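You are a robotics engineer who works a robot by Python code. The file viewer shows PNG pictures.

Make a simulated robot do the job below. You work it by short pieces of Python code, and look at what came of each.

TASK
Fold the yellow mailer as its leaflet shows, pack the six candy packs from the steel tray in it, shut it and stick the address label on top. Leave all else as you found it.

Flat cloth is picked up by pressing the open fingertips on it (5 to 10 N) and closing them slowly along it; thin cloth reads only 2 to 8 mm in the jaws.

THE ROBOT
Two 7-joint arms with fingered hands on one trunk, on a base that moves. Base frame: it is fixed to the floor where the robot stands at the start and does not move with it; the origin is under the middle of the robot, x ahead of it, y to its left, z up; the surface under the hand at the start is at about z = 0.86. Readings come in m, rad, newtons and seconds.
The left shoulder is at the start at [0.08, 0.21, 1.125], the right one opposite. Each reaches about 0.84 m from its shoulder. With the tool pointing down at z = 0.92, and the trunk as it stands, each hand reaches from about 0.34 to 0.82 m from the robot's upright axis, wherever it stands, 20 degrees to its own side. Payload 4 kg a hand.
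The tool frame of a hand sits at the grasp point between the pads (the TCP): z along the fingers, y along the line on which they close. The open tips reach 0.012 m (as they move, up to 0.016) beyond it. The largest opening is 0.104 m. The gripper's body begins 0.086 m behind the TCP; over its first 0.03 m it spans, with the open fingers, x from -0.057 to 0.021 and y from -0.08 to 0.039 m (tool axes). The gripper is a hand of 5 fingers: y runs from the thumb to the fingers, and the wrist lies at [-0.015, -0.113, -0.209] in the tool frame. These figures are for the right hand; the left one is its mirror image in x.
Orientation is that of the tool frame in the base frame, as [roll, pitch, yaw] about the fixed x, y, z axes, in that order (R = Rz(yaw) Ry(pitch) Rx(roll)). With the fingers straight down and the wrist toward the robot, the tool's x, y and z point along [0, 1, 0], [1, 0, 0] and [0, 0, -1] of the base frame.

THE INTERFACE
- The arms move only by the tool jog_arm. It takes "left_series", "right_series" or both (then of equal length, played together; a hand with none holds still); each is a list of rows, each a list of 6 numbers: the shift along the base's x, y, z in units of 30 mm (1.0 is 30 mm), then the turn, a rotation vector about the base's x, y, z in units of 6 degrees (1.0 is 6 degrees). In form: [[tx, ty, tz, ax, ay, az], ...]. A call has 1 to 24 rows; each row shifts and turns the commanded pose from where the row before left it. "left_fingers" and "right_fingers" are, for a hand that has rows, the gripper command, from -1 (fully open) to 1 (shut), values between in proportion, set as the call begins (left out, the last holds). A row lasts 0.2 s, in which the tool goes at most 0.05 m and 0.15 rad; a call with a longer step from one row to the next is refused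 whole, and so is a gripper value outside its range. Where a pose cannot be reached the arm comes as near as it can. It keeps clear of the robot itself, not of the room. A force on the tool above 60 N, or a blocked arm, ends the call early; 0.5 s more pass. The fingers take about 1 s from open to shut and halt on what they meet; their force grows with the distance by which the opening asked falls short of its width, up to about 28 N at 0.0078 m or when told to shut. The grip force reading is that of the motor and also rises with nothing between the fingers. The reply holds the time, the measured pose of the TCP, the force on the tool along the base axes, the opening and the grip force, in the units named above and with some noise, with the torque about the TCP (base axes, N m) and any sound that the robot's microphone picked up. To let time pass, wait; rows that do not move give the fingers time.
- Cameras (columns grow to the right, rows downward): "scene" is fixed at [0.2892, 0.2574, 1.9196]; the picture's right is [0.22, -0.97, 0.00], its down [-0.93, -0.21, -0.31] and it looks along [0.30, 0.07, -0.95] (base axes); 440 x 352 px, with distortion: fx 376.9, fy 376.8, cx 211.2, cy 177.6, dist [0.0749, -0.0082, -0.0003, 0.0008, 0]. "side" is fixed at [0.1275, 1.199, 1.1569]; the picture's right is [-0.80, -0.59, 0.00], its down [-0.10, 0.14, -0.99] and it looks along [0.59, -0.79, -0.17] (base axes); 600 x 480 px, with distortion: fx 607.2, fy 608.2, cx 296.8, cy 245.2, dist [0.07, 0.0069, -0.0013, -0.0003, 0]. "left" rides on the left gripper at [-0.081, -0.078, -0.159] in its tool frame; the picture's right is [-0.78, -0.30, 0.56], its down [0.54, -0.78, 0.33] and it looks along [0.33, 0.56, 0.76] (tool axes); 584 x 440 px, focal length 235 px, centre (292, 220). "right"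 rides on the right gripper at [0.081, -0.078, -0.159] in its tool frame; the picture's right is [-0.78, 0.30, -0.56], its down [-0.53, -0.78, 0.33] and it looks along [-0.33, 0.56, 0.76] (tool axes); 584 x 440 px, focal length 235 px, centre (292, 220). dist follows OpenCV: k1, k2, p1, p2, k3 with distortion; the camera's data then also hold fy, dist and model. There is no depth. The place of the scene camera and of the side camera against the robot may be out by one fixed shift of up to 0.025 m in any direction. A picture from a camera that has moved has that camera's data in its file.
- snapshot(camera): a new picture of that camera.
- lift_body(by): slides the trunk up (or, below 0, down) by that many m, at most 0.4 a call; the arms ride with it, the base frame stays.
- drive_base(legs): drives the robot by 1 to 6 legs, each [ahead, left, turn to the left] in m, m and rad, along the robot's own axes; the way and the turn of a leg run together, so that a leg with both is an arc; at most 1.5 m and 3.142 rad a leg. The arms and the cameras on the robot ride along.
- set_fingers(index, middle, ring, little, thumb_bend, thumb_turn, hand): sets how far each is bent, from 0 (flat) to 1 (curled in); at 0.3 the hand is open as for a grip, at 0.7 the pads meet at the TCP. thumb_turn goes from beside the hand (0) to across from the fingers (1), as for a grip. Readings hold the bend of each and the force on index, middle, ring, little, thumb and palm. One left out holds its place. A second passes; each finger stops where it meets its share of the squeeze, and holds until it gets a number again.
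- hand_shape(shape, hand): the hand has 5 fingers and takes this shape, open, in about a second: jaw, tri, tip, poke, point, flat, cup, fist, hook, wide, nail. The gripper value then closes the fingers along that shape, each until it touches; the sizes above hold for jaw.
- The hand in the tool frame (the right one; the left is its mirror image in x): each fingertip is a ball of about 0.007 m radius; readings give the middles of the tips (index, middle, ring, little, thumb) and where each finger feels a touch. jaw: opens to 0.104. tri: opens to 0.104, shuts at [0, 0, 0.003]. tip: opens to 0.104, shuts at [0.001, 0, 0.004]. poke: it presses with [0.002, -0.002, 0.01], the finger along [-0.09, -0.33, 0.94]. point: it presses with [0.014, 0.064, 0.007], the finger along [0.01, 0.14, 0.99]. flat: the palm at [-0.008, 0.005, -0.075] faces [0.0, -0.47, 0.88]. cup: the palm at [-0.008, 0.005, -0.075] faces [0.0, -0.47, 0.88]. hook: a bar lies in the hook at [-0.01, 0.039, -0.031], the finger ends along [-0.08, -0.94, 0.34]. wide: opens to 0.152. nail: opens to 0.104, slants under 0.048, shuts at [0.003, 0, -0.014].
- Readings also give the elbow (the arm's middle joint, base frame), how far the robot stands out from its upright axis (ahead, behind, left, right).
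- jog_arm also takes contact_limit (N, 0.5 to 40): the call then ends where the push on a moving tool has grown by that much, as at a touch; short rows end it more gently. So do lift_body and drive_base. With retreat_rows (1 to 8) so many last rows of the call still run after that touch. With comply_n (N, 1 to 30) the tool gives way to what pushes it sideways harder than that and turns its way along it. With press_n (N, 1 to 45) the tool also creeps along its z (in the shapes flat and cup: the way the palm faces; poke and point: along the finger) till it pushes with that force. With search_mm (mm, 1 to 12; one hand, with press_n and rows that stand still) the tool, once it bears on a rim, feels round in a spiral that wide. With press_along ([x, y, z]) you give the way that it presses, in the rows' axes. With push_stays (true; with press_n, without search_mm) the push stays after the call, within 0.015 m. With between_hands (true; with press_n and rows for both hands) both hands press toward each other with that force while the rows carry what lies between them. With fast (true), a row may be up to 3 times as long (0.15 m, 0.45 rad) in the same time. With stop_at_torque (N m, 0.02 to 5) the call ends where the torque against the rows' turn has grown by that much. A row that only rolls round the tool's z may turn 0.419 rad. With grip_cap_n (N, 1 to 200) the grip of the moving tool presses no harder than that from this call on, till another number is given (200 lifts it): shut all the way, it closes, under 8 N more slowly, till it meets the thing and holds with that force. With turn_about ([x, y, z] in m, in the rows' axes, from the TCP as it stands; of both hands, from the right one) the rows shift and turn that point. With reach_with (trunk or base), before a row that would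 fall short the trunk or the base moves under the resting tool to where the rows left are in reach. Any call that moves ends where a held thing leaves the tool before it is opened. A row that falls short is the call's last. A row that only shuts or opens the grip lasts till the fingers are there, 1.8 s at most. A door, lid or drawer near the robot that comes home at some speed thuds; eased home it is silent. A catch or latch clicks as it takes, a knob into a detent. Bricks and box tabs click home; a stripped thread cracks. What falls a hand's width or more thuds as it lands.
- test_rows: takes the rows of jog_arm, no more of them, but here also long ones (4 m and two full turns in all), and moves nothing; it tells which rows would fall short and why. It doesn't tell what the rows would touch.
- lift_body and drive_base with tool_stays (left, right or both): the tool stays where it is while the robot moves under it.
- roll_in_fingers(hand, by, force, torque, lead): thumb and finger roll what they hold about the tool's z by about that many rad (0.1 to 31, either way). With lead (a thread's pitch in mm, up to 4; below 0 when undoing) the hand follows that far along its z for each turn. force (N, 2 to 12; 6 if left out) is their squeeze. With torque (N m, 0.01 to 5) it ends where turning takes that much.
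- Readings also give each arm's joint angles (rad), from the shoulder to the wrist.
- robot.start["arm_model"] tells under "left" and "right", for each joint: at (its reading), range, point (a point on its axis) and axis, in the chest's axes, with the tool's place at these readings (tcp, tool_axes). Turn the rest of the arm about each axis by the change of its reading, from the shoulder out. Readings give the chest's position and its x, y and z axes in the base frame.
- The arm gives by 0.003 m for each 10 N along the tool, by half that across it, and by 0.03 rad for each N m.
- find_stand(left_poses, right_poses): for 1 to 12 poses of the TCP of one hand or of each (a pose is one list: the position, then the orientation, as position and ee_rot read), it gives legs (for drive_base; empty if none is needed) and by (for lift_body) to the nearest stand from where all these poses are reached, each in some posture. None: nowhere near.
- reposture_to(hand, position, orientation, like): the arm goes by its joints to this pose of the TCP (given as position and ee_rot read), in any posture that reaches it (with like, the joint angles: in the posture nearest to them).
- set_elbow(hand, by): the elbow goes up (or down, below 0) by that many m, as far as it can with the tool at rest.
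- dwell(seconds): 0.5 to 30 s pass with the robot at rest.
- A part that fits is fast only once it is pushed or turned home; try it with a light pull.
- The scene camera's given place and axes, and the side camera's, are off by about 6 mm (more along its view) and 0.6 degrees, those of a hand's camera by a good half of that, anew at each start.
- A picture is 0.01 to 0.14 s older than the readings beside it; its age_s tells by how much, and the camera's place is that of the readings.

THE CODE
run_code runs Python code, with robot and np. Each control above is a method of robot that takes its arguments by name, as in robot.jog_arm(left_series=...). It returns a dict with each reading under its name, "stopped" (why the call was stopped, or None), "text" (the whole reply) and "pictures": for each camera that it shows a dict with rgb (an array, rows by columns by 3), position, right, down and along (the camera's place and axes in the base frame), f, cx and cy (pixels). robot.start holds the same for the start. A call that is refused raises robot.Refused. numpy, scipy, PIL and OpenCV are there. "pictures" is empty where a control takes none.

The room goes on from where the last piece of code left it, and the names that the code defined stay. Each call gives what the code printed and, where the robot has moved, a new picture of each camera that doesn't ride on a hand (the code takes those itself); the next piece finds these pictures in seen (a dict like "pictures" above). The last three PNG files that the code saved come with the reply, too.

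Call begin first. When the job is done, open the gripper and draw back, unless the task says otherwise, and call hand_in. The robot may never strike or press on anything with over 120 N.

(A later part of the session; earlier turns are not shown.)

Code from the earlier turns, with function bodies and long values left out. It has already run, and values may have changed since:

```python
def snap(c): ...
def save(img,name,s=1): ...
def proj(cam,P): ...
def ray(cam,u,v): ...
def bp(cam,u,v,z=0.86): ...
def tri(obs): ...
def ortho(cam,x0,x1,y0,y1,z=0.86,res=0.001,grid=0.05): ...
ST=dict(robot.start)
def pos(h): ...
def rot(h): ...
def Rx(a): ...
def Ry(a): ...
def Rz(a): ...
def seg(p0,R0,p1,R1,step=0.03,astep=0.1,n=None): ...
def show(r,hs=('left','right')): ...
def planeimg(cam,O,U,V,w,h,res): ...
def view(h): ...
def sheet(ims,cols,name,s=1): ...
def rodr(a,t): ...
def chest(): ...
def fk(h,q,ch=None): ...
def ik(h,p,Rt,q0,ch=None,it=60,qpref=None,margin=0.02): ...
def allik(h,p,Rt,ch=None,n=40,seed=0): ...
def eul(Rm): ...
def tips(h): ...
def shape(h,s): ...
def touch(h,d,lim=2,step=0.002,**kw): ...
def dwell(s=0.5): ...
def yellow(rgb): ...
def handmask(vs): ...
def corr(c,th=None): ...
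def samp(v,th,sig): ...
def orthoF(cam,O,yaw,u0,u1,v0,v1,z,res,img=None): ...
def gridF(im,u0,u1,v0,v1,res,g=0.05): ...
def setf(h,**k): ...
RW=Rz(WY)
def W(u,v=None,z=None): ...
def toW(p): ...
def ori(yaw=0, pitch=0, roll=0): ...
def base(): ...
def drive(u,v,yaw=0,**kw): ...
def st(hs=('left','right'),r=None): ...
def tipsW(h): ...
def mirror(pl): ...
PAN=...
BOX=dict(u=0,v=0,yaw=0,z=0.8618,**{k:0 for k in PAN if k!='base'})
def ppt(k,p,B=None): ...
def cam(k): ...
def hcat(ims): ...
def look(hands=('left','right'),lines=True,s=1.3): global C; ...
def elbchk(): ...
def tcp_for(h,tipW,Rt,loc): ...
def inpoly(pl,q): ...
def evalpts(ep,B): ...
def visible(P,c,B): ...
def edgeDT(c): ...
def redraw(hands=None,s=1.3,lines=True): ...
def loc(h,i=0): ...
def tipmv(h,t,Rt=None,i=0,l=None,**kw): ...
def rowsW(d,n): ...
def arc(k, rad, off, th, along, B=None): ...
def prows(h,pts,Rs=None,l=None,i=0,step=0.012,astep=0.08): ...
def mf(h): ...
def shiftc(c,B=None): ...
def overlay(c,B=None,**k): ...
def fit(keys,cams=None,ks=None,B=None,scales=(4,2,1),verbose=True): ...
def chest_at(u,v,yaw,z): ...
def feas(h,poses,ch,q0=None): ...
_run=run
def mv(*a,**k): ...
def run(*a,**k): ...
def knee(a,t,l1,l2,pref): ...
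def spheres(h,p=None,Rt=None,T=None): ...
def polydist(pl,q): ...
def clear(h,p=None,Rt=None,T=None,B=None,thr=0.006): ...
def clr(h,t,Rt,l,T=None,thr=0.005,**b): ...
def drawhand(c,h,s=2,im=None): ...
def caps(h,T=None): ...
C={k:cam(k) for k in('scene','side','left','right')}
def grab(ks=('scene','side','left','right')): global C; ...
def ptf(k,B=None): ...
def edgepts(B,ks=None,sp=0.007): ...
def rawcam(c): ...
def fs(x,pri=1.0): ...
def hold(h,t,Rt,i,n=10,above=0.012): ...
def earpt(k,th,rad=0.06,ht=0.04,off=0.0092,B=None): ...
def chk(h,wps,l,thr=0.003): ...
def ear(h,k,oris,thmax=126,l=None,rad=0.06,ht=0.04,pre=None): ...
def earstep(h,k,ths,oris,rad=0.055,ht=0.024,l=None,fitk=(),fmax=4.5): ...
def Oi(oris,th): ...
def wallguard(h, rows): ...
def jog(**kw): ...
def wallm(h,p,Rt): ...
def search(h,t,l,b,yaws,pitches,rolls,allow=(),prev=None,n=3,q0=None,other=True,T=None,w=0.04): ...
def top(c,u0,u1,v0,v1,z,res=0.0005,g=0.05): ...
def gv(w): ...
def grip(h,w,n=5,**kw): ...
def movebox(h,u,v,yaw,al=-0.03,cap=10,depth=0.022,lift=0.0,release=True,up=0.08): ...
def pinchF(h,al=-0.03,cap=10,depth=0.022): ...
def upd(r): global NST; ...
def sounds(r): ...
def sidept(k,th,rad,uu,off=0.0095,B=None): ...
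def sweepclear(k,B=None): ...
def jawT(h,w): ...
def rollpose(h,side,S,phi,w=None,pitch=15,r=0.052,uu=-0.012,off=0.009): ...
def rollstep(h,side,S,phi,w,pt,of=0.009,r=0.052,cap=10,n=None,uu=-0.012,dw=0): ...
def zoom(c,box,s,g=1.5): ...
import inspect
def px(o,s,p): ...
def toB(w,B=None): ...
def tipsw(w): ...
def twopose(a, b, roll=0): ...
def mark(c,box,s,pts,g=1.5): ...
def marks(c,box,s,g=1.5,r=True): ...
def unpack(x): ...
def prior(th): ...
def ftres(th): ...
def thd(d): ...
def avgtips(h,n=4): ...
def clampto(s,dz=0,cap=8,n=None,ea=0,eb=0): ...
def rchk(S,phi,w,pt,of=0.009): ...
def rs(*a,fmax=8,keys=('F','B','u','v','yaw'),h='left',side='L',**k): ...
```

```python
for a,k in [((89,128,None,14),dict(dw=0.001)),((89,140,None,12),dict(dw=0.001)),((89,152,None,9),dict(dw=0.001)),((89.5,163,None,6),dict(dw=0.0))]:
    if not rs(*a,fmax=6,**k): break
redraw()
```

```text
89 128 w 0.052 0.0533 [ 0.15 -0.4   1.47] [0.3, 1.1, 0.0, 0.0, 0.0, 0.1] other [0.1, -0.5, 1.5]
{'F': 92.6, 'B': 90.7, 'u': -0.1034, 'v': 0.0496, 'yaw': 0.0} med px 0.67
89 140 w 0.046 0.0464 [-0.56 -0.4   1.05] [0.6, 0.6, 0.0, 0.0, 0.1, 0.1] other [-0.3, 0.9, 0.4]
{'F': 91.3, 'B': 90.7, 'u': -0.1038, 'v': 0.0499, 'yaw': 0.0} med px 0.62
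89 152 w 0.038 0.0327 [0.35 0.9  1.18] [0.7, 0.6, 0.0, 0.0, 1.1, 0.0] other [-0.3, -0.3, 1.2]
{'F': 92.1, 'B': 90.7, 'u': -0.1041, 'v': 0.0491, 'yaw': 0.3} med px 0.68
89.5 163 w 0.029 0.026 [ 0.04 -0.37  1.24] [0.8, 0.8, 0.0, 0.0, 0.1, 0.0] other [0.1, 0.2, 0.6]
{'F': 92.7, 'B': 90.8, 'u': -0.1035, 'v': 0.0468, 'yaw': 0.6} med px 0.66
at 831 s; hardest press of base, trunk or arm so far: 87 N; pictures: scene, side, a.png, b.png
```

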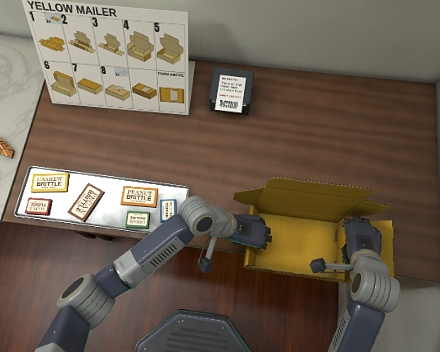

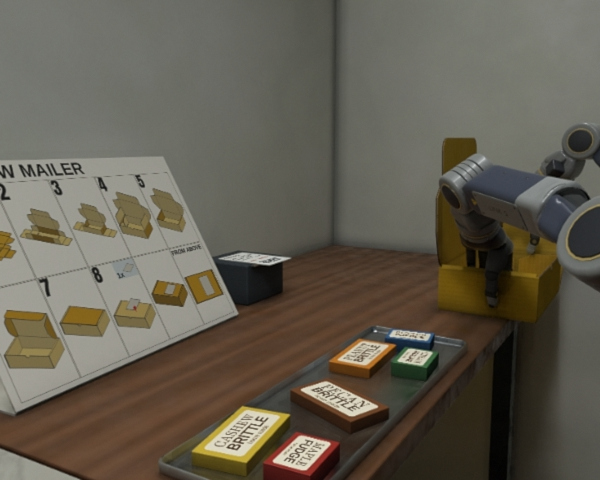

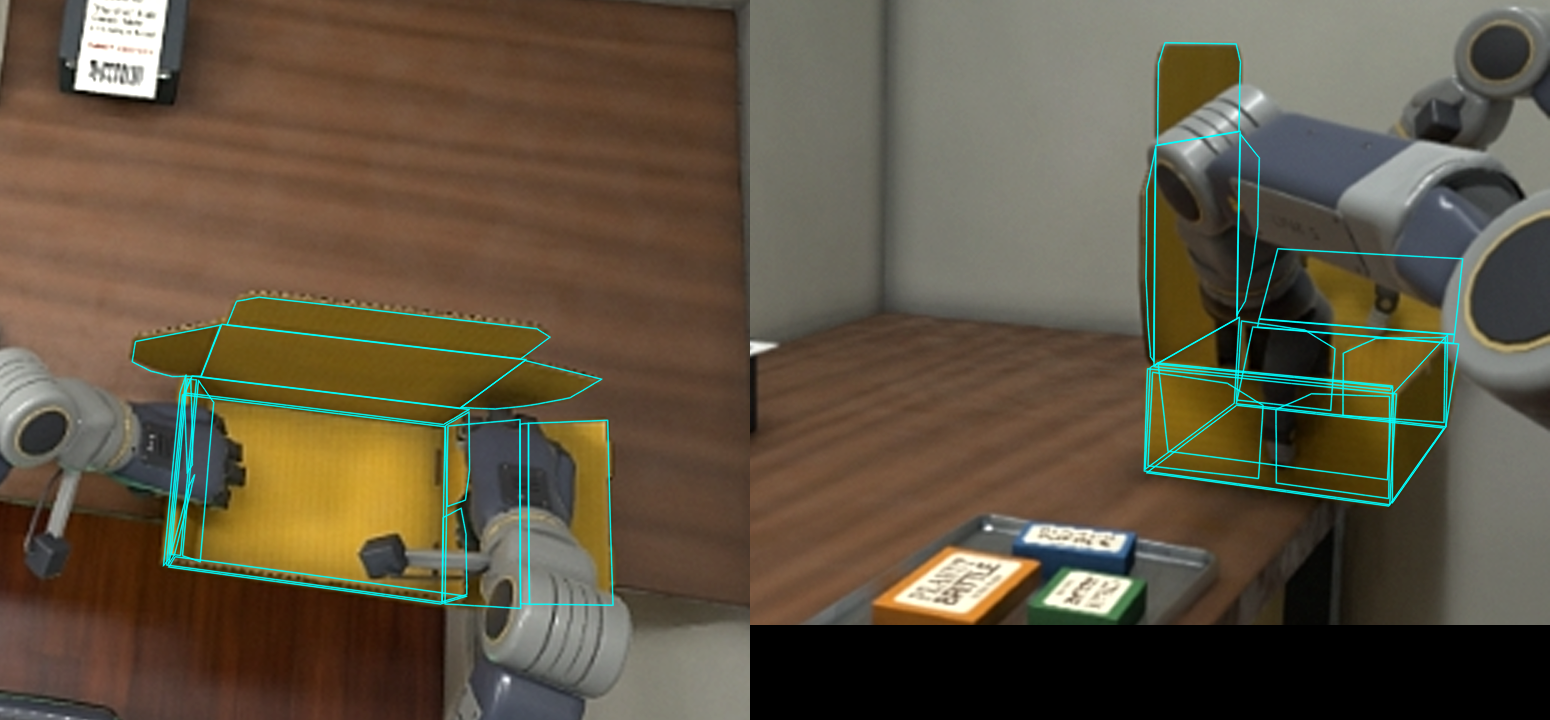

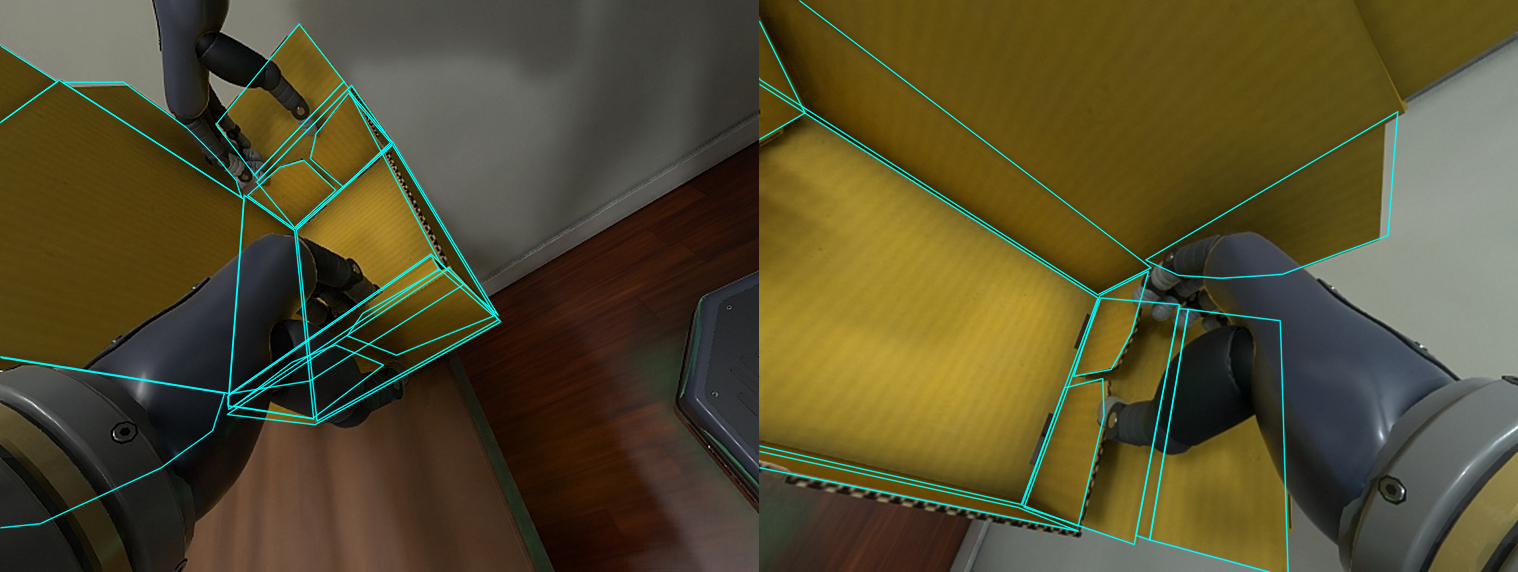

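```python
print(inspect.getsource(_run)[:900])
rs(90,171,None,4,fmax=8)
p,Rt,w,b,T=rollpose('left','L',90,180,None,3)
r=run('left',seg(pos('left'),rot('left'),p,Rt,0.002,0.04,n=4),left_fingers=gv(w),grip_cap_n=10);sounds(r)
print(w,ST['left_gripper_width'],mf('left'),ST['left_finger forces']);print(r['text'][:300])
BOX.update(SL=90,TL=90,IL=90,eFL=90,eBL=90)
grab();redraw(lines=False)
```

```text
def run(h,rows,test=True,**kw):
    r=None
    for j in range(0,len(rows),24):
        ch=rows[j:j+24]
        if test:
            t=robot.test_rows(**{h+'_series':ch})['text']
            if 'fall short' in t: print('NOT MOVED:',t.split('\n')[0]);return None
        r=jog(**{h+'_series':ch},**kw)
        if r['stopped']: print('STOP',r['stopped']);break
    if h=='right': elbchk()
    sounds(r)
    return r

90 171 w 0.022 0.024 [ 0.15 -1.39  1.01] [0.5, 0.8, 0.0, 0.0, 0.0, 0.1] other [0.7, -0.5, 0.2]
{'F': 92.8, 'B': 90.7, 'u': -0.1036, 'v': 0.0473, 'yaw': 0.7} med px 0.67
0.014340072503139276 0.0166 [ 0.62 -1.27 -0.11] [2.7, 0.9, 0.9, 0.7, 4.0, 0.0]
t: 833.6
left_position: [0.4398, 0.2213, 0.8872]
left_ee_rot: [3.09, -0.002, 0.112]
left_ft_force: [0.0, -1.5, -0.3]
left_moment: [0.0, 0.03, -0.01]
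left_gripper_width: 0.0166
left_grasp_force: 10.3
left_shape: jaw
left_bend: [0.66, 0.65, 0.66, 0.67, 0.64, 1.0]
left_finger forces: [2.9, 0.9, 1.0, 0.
at 834 s; hardest press of base, trunk or arm so far: 87 N; pictures: scene, side, a.png, b.png
```

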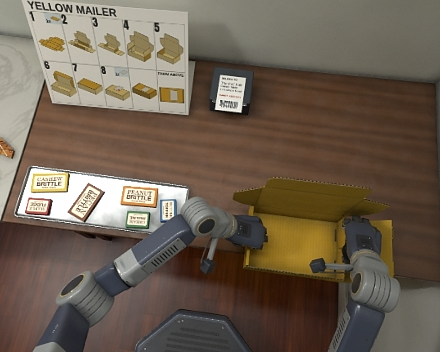

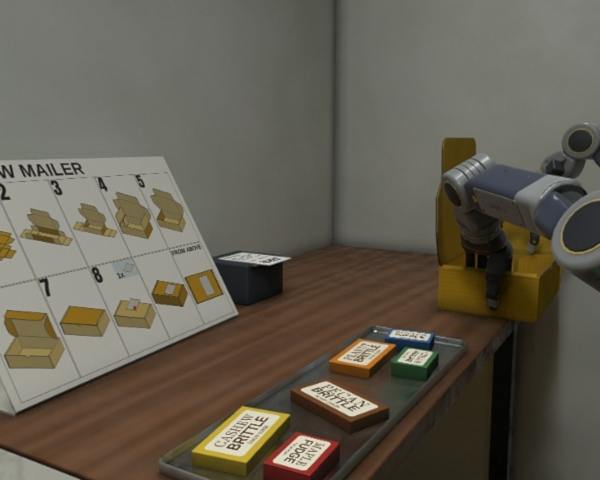

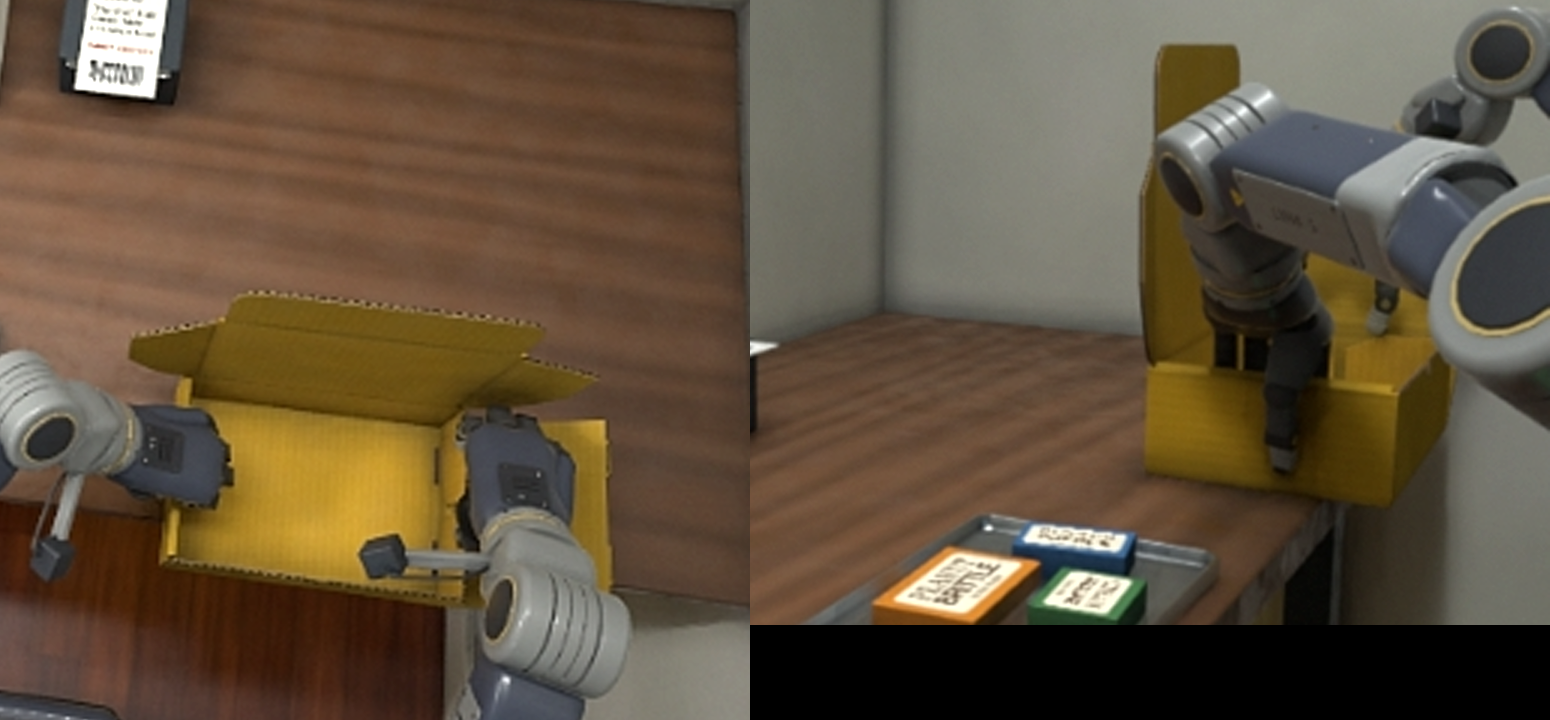

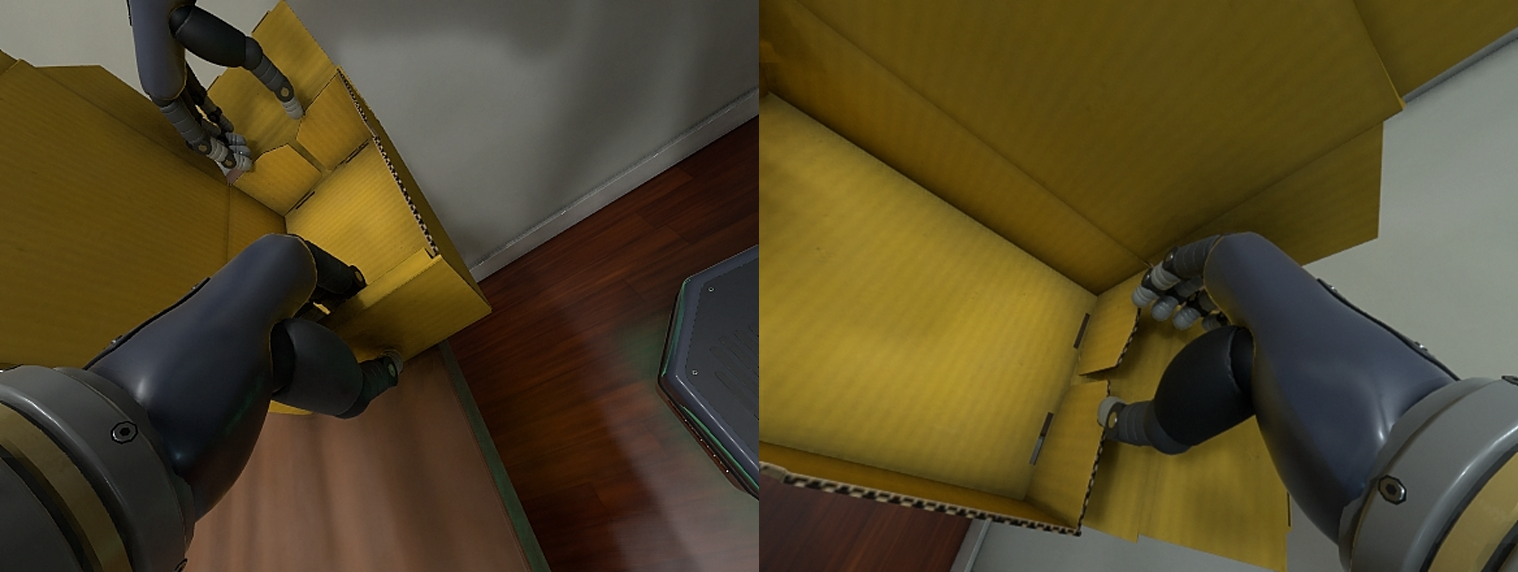

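```python
r=jog(left_series=[list(RW@np.array([0,-0.0005,0])/0.03)+[0,0,0]]*2+[[0]*6]*4,left_fingers=1.0,grip_cap_n=18);sounds(r)
print(ST['left_gripper_width'],mf('left'),ST['left_finger forces'],ST['left_grasp_force'],np.round([toB(t) for t in tipsW('left')],4))
print([l[:150] for l in r['text'].split('\n') if not l.startswith(('left_','right_'))])
```

```text
0.0107 [-0.31  0.2   0.29] [7.1, 3.0, 1.8, 1.3, 13.6, 0.0] 17.7 [[-0.0189  0.1095  0.0221]
 [-0.0026  0.1075  0.0225]
 [ 0.0148  0.1089  0.0254]
 [ 0.0281  0.1096  0.0388]
 [-0.0133  0.1284  0.0249]]
['t: 835.7', "left joints allow a turn about the tool's z of: [1.222, -3.142]", 'trunk travel left (down, up): [-0.653, 0.187]', 'robot x, y, heading: [-0.0291, 0.2924, 0.098]', 'stands out: [0.557, 0.27, 0.302, 0.409]', 'chest position: [-0.0262, 0.2876, 1.2786]', 'chest axes: [[0.9952, 0.0983, -0.0023], [-0.0983, 0.9952, 0.0008], [0.0024, -0.0005, 1.0]]', 'hardest press of base, trunk or arm so far: 87 N', 'stops so far: 2']
at 836 s; hardest press of base, trunk or arm so far: 87 N; pictures: scene, side
```

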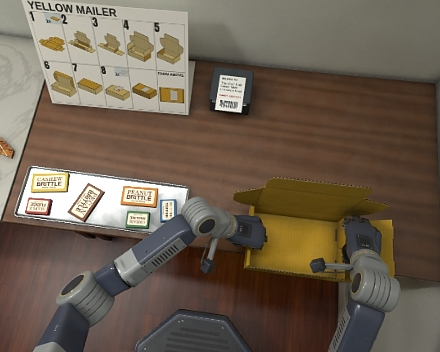

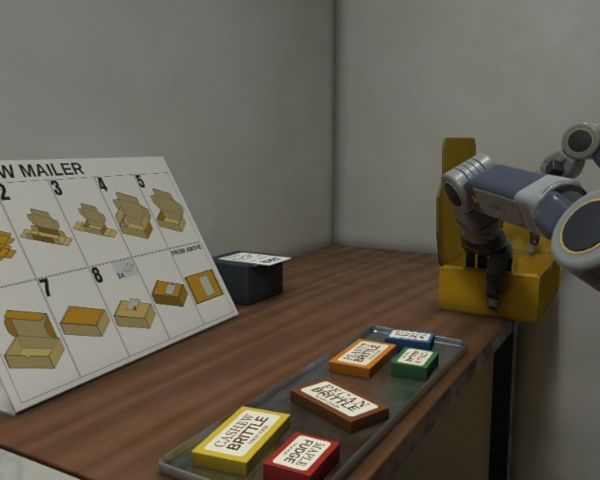

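```python
print([k for k in ST if not k.startswith(('left_','right_'))])
print({k:ST[k] for k in ST if 'sound' in k.lower() or 'heard' in k.lower()})
run('right',rowsW([0,0,0.012],4));print(mf('right'))
grab();fit(['F','B','lid','u','v','yaw','eFR','eBR','SR'])
p=pos('right');mv('right',p+RW@np.array([-0.015,0.0,0.03]),rot('right'),quiet=True)
grab();redraw()
```

```text
['stopped', 'text', 't', 'trunk travel left (down, up)', 'robot x, y, heading', 'stands out', 'chest position', 'chest axes', 'pictures', 'arm_model', "left joints allow a turn about the tool's z of", "right joints allow a turn about the tool's z of", 'stopped in row 13 (left hand)', 'stopped in row 11 (left hand)', 'stopped in row 11 (right hand)', 'stopped in row 14 (right hand)', 'stopped in row 9 (right hand)', 'stopped in row 7 (right hand)', 'stopped in row 7 (left hand)', 'stopped in row 8 (right hand)', 'stopped in row 10 (right hand)', 'stopped in row 12 (right hand)', 'stopped in row 16 (right hand)', 'the right forearm leant on something, up to 113 N', 'hardest press of base, trunk or arm so far', 'stops so far', 'stopped in row 4 (right hand)', 'the right forearm leant on something, up to 45 N', 'stopped in row 8 (left hand)', 'stopped in row 6 (left hand)', 'stopped in row 9 (left hand)', 'stopped in row 2 (right hand)']
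{}
[0.05 0.5  0.15]
{'F': 92.9, 'B': 91.1, 'lid': -3.2, 'u': -0.0994, 'v': 0.0471, 'yaw': 3.4, 'eFR': 90.3, 'eBR': 87.8, 'SR': 52.6} med px 0.71
at 839 s; hardest press of base, trunk or arm so far: 87 N; pictures: scene, side, a.png, b.png
```

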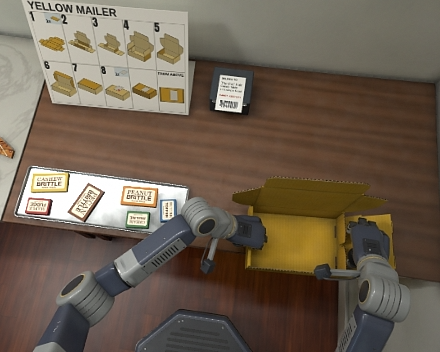

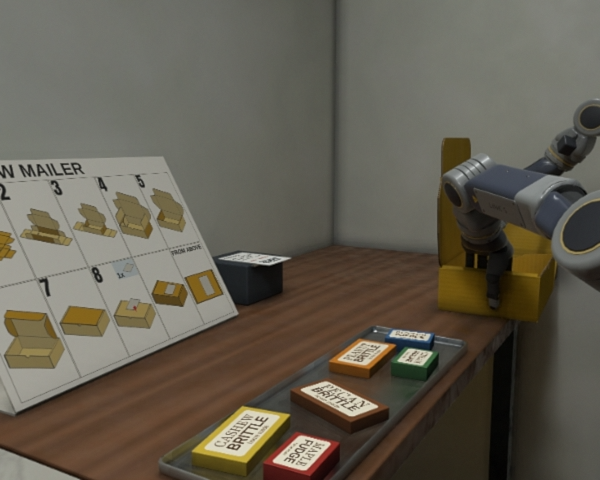

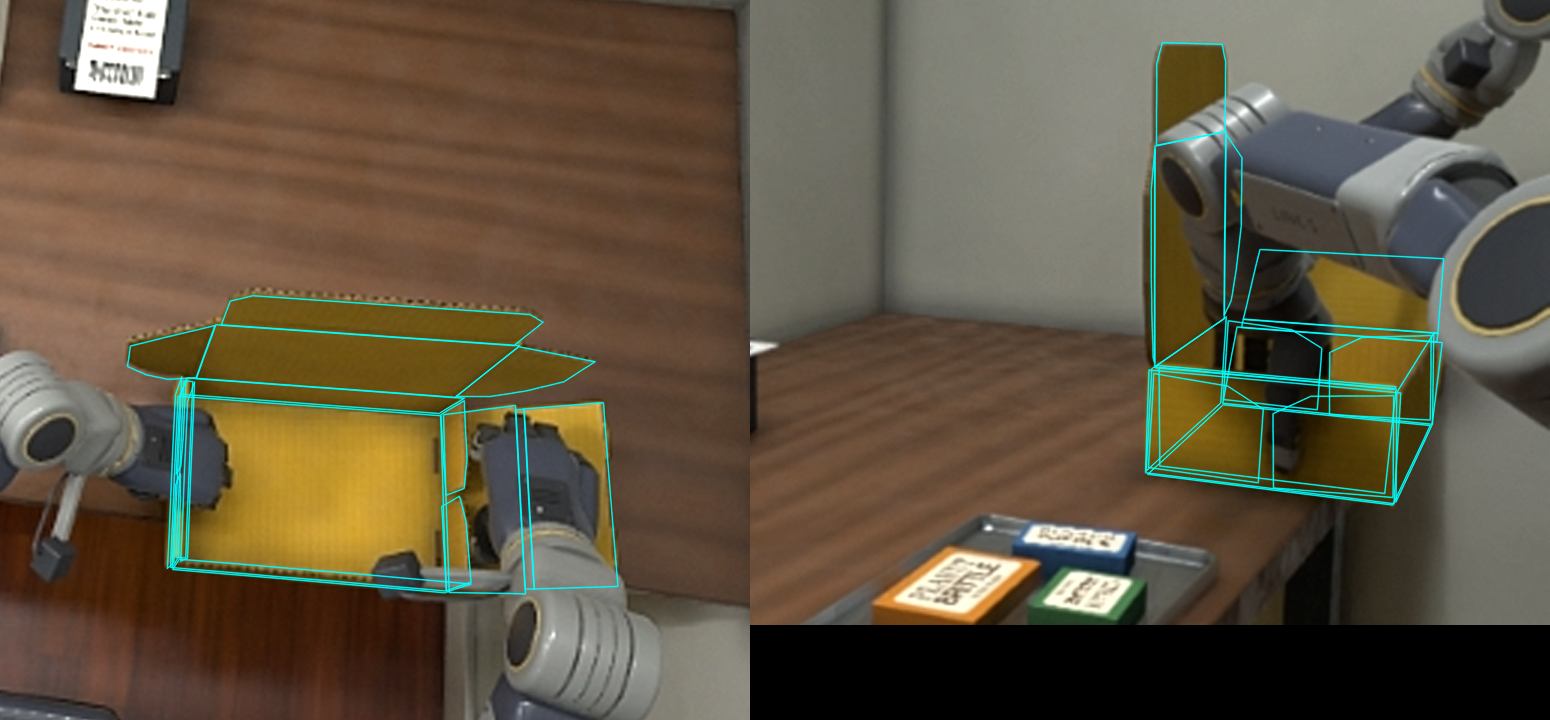

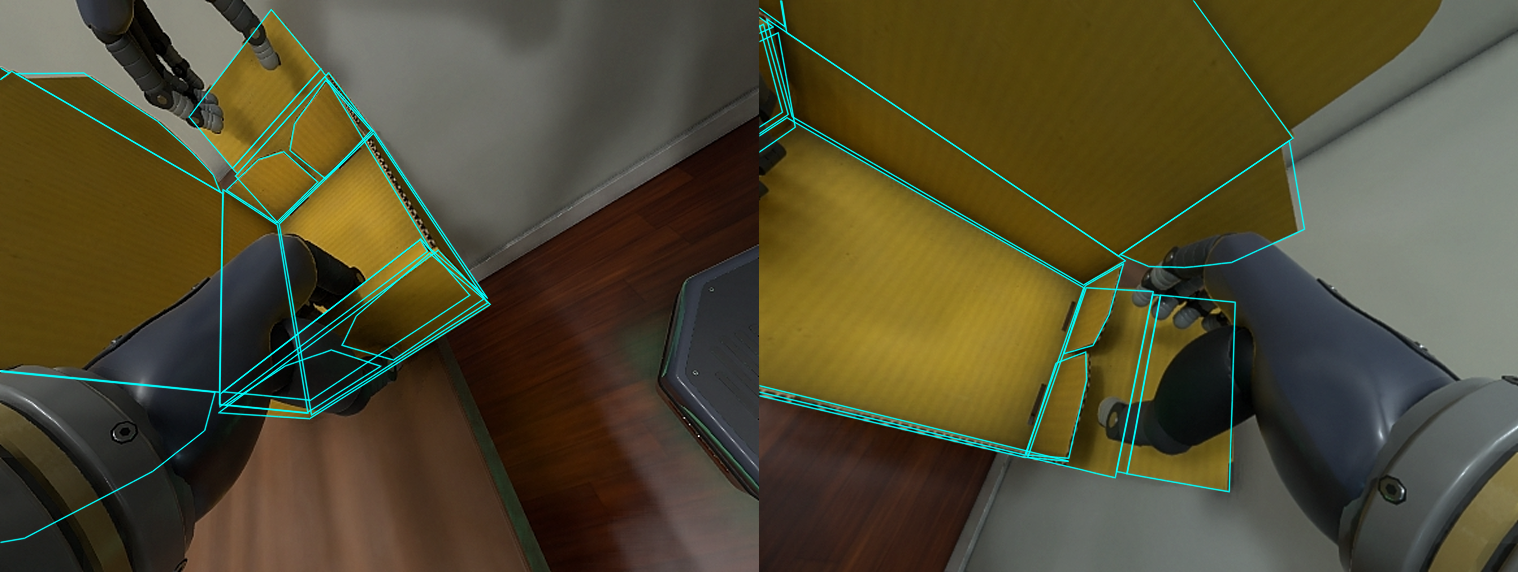

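```python
def hh(h,p,Rt,T=None):
    oh='left' if h=='right' else 'right';_,Po,Ro=spheres(oh);_,Pm,Rm=spheres(h,p,Rt,T)
    return round(float((np.linalg.norm(Pm[:,None]-Po[None],axis=-1)-Rm[:,None]-Ro[None]).min()),3)
for t,o in [((-0.12,-0.04,0.99),(35,0,0)),((-0.11,-0.03,0.98),(45,0,0)),((-0.11,-0.03,0.97),(50,10,0))]:
    Rt=ori(*o);print(o,clear('right',W(t),Rt,None,None,0.02),hh('right',W(t),Rt),round(wallm('right',W(t),Rt),3),feas('right',[(t,Rt,(0,0,0))],chest()))
mv('right',W(-0.115,-0.04,0.995),ori(20,0),quiet=True)
mv('right',W(-0.11,-0.03,0.98),ori(45,0),quiet=True)
grab();save(zoom(C['right'],(0,0,584,440),2),'a.png')
uv=proj(C['right'],W(ppt('base',[0,0.115,0.01])))[0].astype(int);print(uv)
save(zoom(C['right'],(max(uv[0]-110,0),max(uv[1]-90,0),uv[0]+110,uv[1]+90),5,2.2),'b.png')
```

```text
(35, 0, 0) [] 0.137 0.138 [(np.float64(0.0), [1.1, 0.6, -0.7, 1.7, 0.9, -1.7, -0.7], [-0.44, -0.07, 1.02])]
(45, 0, 0) [] 0.12 0.134 [(np.float64(0.0), [1.0, 0.6, -0.7, 1.6, 1.0, -1.7, -0.8], [-0.43, -0.08, 1.02])]
(50, 10, 0) [] 0.117 0.102 [(np.float64(0.0), [1.1, 0.6, -0.7, 1.6, 1.1, -1.6, -1.0], [-0.44, -0.07, 1.01])]
[195 139]
at 842 s; hardest press of base, trunk or arm so far: 87 N; pictures: scene, side, a.png, b.png
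```

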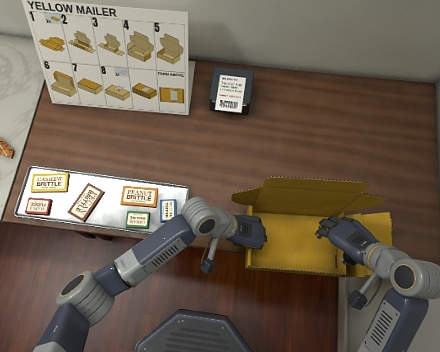

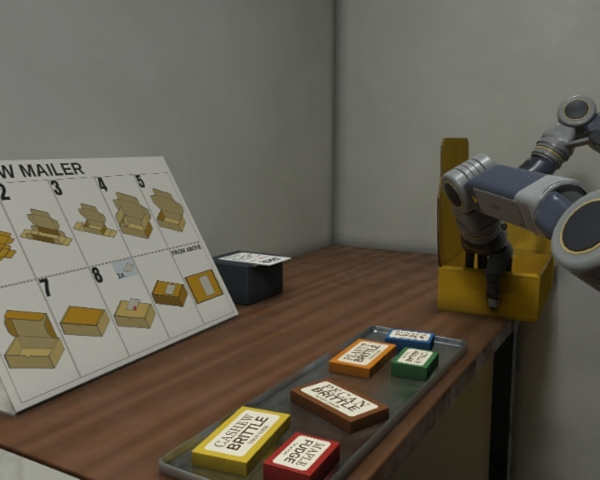

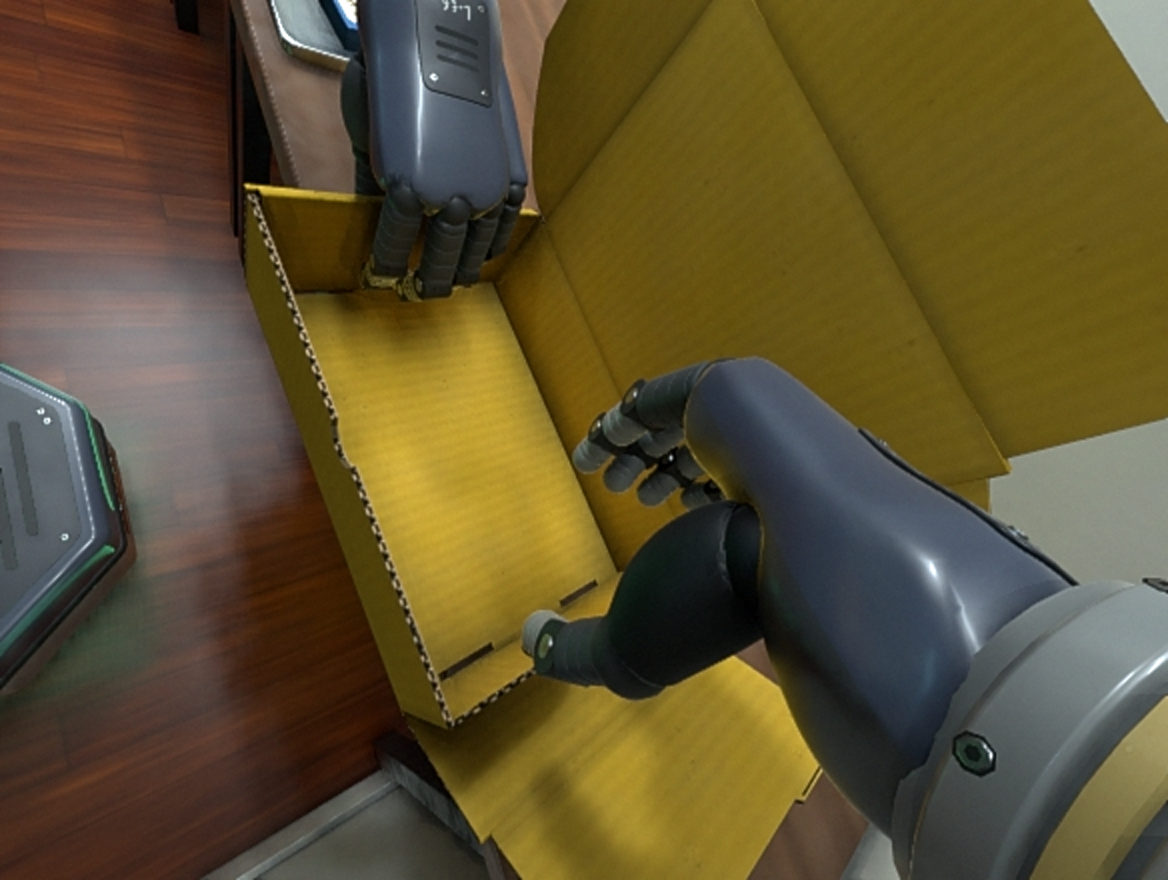

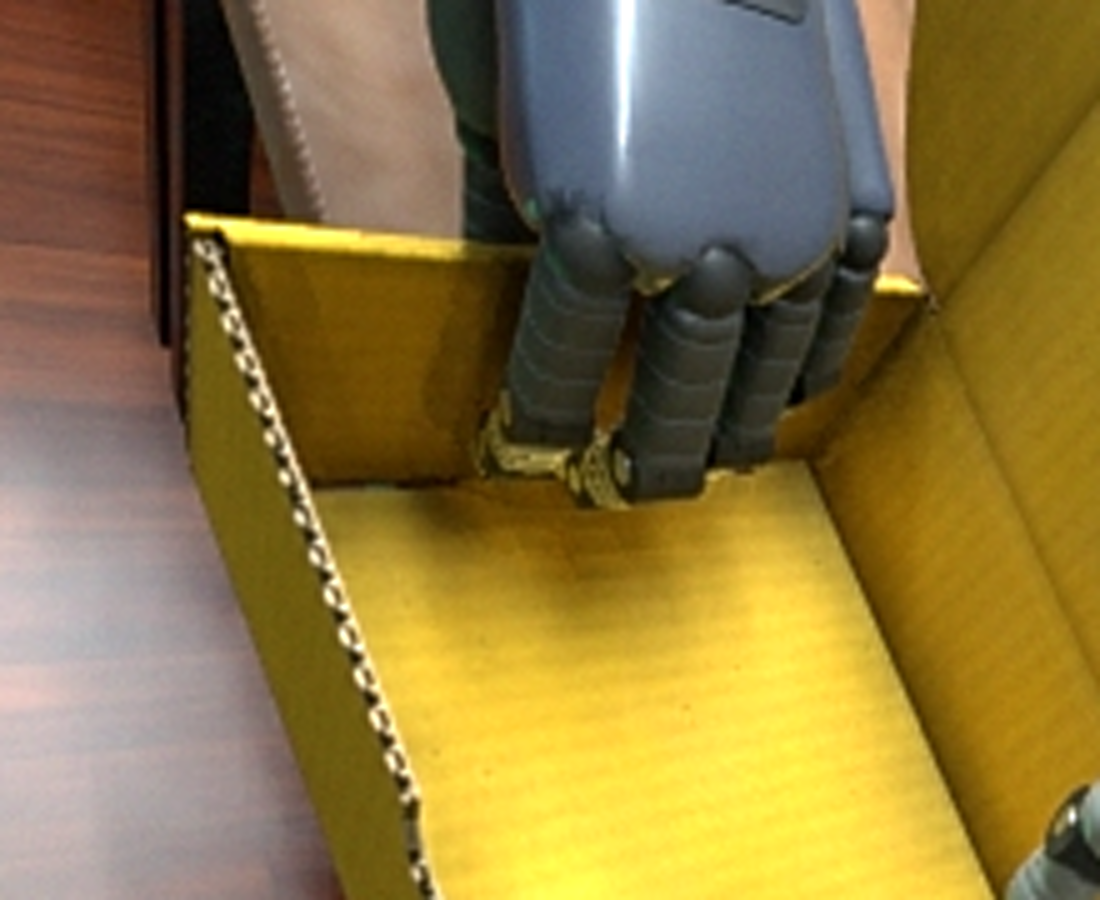

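```python
r=jog(left_series=[[0]*6]*6,press_n=6,press_along=[0,0,-1]);print(ST['left_ft_force'],ST['left_gripper_width'],np.round(toW(pos('left')),4))
r=jog(left_series=rowsW([0,0,0.001],1)+[[0]*6]*2);print(mf('left'))
im0=cam('right')
for w in (0.016,0.024,0.034):
    grip('left',w,3);print(w,ST['left_gripper_width'],mf('left'),ST['left_finger forces'])
im1=cam('right')
bx=(uv[0]-90,uv[1]-60,uv[0]+90,uv[1]+40)
save(np.vstack([zoom(im0,bx,6,2.5),zoom(im1,bx,6,2.5)]),'b.png')
```

```text
[-1.4, 1.7, 7.2] 0.0095 [-0.1178  0.1667  0.8865]
[-2.03  1.16  4.56]
0.016 0.0189 [ 0.3  -0.35  0.51] [1.7, 0.1, 0.9, 0.0, 2.5, 0.0]
0.024 0.0229 [ 0.28 -0.64  0.25] [0.6, 0.0, 0.1, 0.0, 0.3, 0.1]
0.034 0.0345 [ 0.02 -0.48  0.42] [0.5, 0.0, 0.1, 0.1, 0.0, 0.0]
at 851 s; hardest press of base, trunk or arm so far: 87 N; pictures: scene, side, b.png
```

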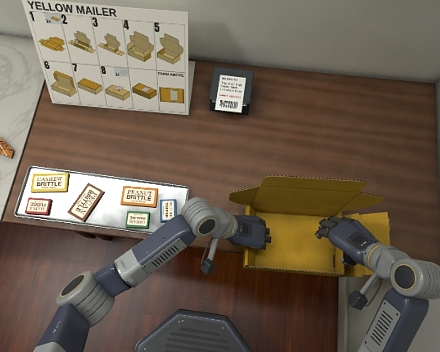

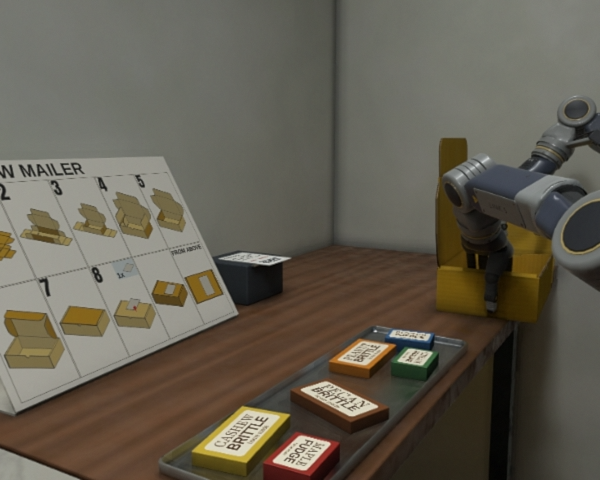

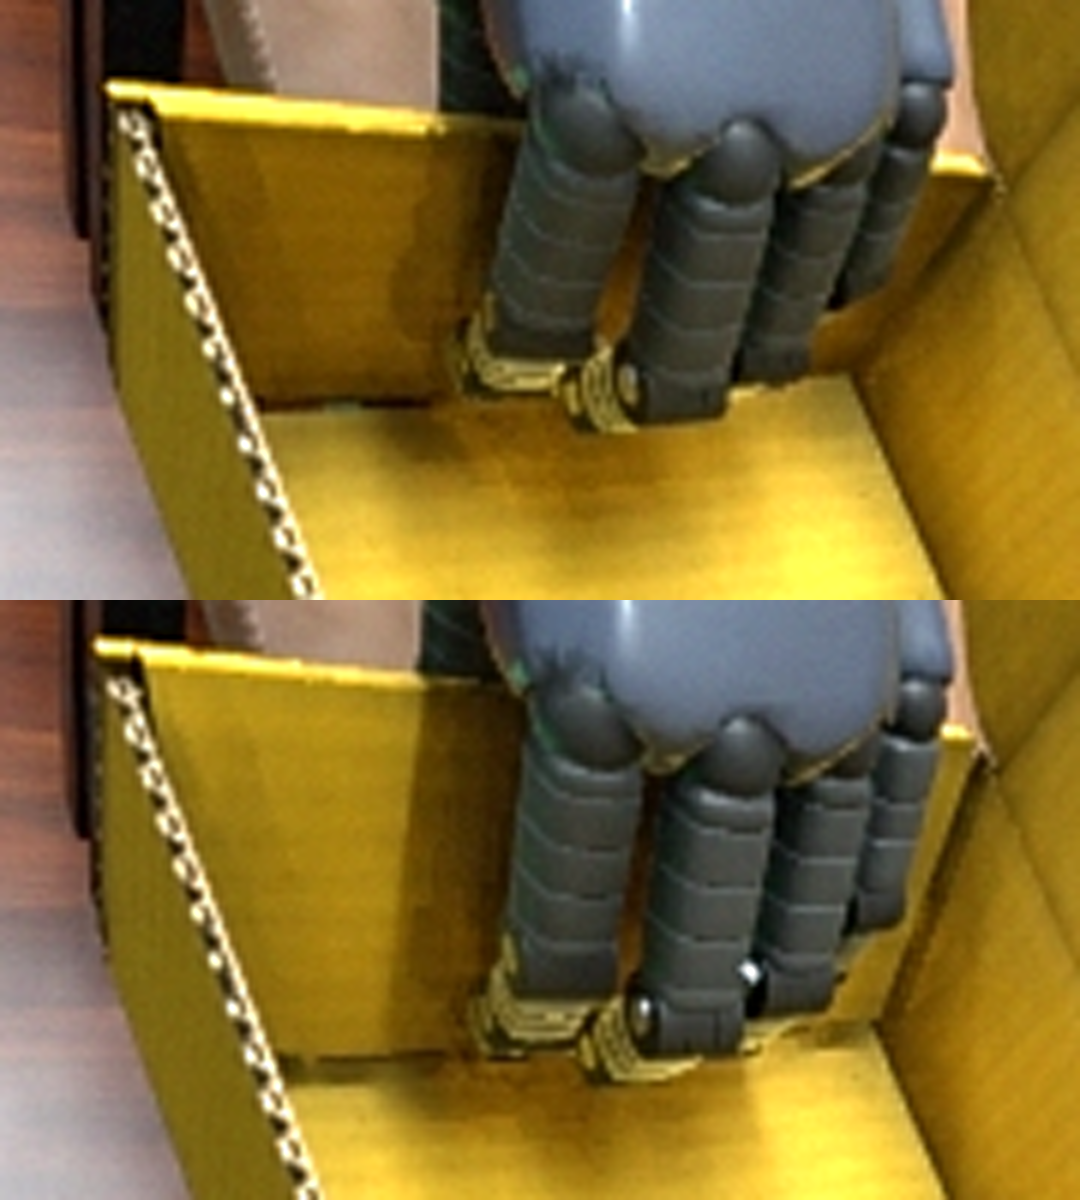

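```python
r=jog(left_series=[[0]*6]*4,left_fingers=gv(0.014),grip_cap_n=10);print(ST['left_gripper_width'],mf('left'),ST['left_finger forces'])
shape('right','poke');dwell(0.5);print(np.round(loc('right',0),4),ST['right_bend'])
grab();fit(['F','B','lid','u','v','yaw','SR'])
l=loc('right',0)
for uu in (-0.05,-0.058):
    t=ppt('base',[uu,0.118,0.0748+0.007]);print(np.round(t,4))
    for s in search('right',t,l,{},range(0,91,15),range(-10,61,10),(-30,-15,0,15,30),allow=[('TL',('indexD',)),('SL',('indexD',)),('IL',('indexD',)),('eFL',('indexD',))],prev=np.array([45,10,0]),n=4): print('  ',s)
```

```text
0.0192 [-0.3   0.25 -0.05] [3.1, 0.3, 0.7, 0.1, 4.2, 0.0]
[ 0.0046 -0.009  -0.0016] [0.74, 0.92, 0.95, 0.96, 1.0, 0.87]
{'F': 91.4, 'B': 90.8, 'lid': -3.4, 'u': -0.0965, 'v': 0.0482, 'yaw': 4.2, 'SR': 52.8} med px 0.58
[-0.1551  0.1621  0.9436]
   ((45, 60, -15), [(-4, 'TL', 'indexD'), (0, 'IL', 'indexD'), (1, 'SL', 'indexD'), (4, 'eFL', 'indexD')], 16, [1.2, -0.3, -0.6, 1.7, 1.5, -1.5, -2.0])
   ((45, 50, -30), [(-4, 'TL', 'indexD'), (0, 'IL', 'indexD'), (1, 'SL', 'indexD'), (4, 'eFL', 'indexD')], 16, [1.2, -0.4, -0.6, 1.8, 1.3, -1.4, -2.2])
   ((30, 60, -15), [(-4, 'TL', 'indexD'), (0, 'IL', 'indexD'), (1, 'SL', 'indexD'), (4, 'eFL', 'indexD')], 16, [1.2, -0.5, -0.5, 1.8, 1.5, -1.3, -2.2])
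   ((45, 60, -30), [(-4, 'TL', 'indexD'), (0, 'IL', 'indexD'), (1, 'SL', 'indexD'), (4, 'eFL', 'indexD')], 16, [1.2, -0.3, -0.6, 1.7, 1.5, -1.5, -2.3])
[-0.163   0.1616  0.9436]
   ((45, 50, -15), [(-4, 'TL', 'indexD'), (0, 'IL', 'indexD'), (1, 'SL', 'indexD'), (3, 'eFL', 'indexD')], 19, [1.2, -0.4, -0.6, 1.8, 1.3, -1.4, -1.9])
   ((30, 60, 0), [(-4, 'TL', 'indexD'), (0, 'IL', 'indexD'), (1, 'SL', 'indexD'), (3, 'eFL', 'indexD')], 19, [1.2, -0.6, -0.5, 1.8, 1.5, -1.3, -1.9])
   ((45, 60, -15), [(-4, 'TL', 'indexD'), (0, 'IL', 'indexD'), (1, 'SL', 'indexD'), (3, 'eFL', 'indexD')], 22, [1.2, -0.3, -0.6, 1.7, 1.5, -1.5, -2.0])
   ((30, 50, -15), [(-4, 'TL', 'indexD'), (0, 'IL', 'indexD'), (1, 'SL', 'indexD'), (3, 'eFL', 'indexD')], 19, [1.1, -0.6, -0.5, 1.9, 1.3, -1.2, -2.0])
at 855 s; hardest press of base, trunk or arm so far: 87 N; pictures: scene, side
```

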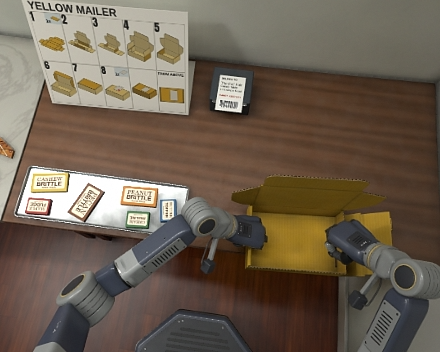

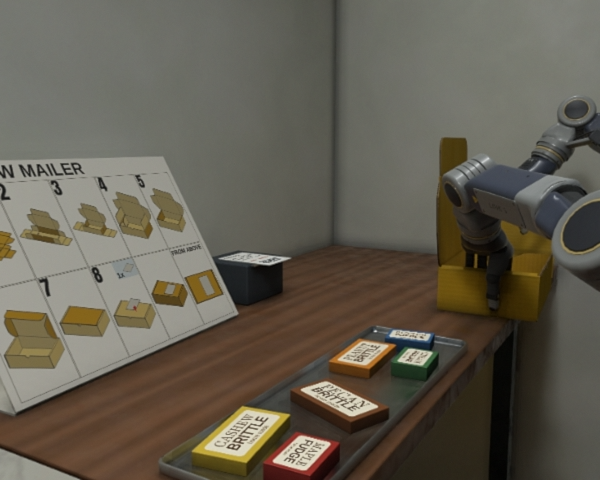

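```python
def touchB(h):
    return [None if t is None else np.round(toB(toW(pos(h)+rot(h)@np.array(t))),4).tolist() for t in ST[h+'_touch']]
def tipsB(h): return np.round([toB(t) for t in tipsW(h)],4).tolist()
dwell(0.5);print(ST['left_gripper_width'],ST['left_finger forces']);print(touchB('left'));print(tipsB('left'));print(ST['right_bend'])
mv('right',W(-0.125,0.03,0.96),ori(50,10),quiet=True)
im0=cam('right');uv=proj(im0,W(ppt('base',[-0.02,0.115,0.03])))[0].astype(int);bx=(max(0,uv[0]-80),uv[1]-60,uv[0]+100,uv[1]+50)
r=jog(left_series=[[0]*6]*5,left_fingers=1.0,grip_cap_n=18);print(ST['left_gripper_width'],mf('left'),ST['left_finger forces']);print(touchB('left'));print(tipsB('left'))
im1=cam('right')
save(np.vstack([zoom(im0,bx,6,2.5),zoom(im1,bx,6,2.5)]),'b.png')
```

```text
0.0102 [0.8, 0.0, 0.4, 0.1, 1.2, 0.0]
[[-0.0188, 0.1145, 0.0207], None, [0.0151, 0.1141, 0.0244], None, [-0.0117, 0.1262, 0.0215]]
[[-0.0196, 0.1079, 0.0214], [-0.0031, 0.1063, 0.0224], [0.0147, 0.1073, 0.0245], [0.0293, 0.1085, 0.0371], [-0.0121, 0.1318, 0.0202]]
[0.74, 0.93, 0.95, 0.96, 1.0, 0.87]
0.0076 [-0.16  0.06  0.18] [9.8, 2.5, 1.5, 1.0, 14.6, 0.0]
[[-0.0204, 0.1136, 0.02], [-0.0023, 0.1135, 0.0223], [0.0132, 0.1153, 0.0241], [0.0291, 0.1142, 0.037], [-0.013, 0.1229, 0.022]]
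[[-0.0209, 0.1098, 0.0215], [-0.0018, 0.1078, 0.0228], [0.0134, 0.1096, 0.0247], [0.0285, 0.1094, 0.0369], [-0.0124, 0.1286, 0.0223]]
at 859 s; hardest press of base, trunk or arm so far: 87 N; pictures: scene, side, b.png
```

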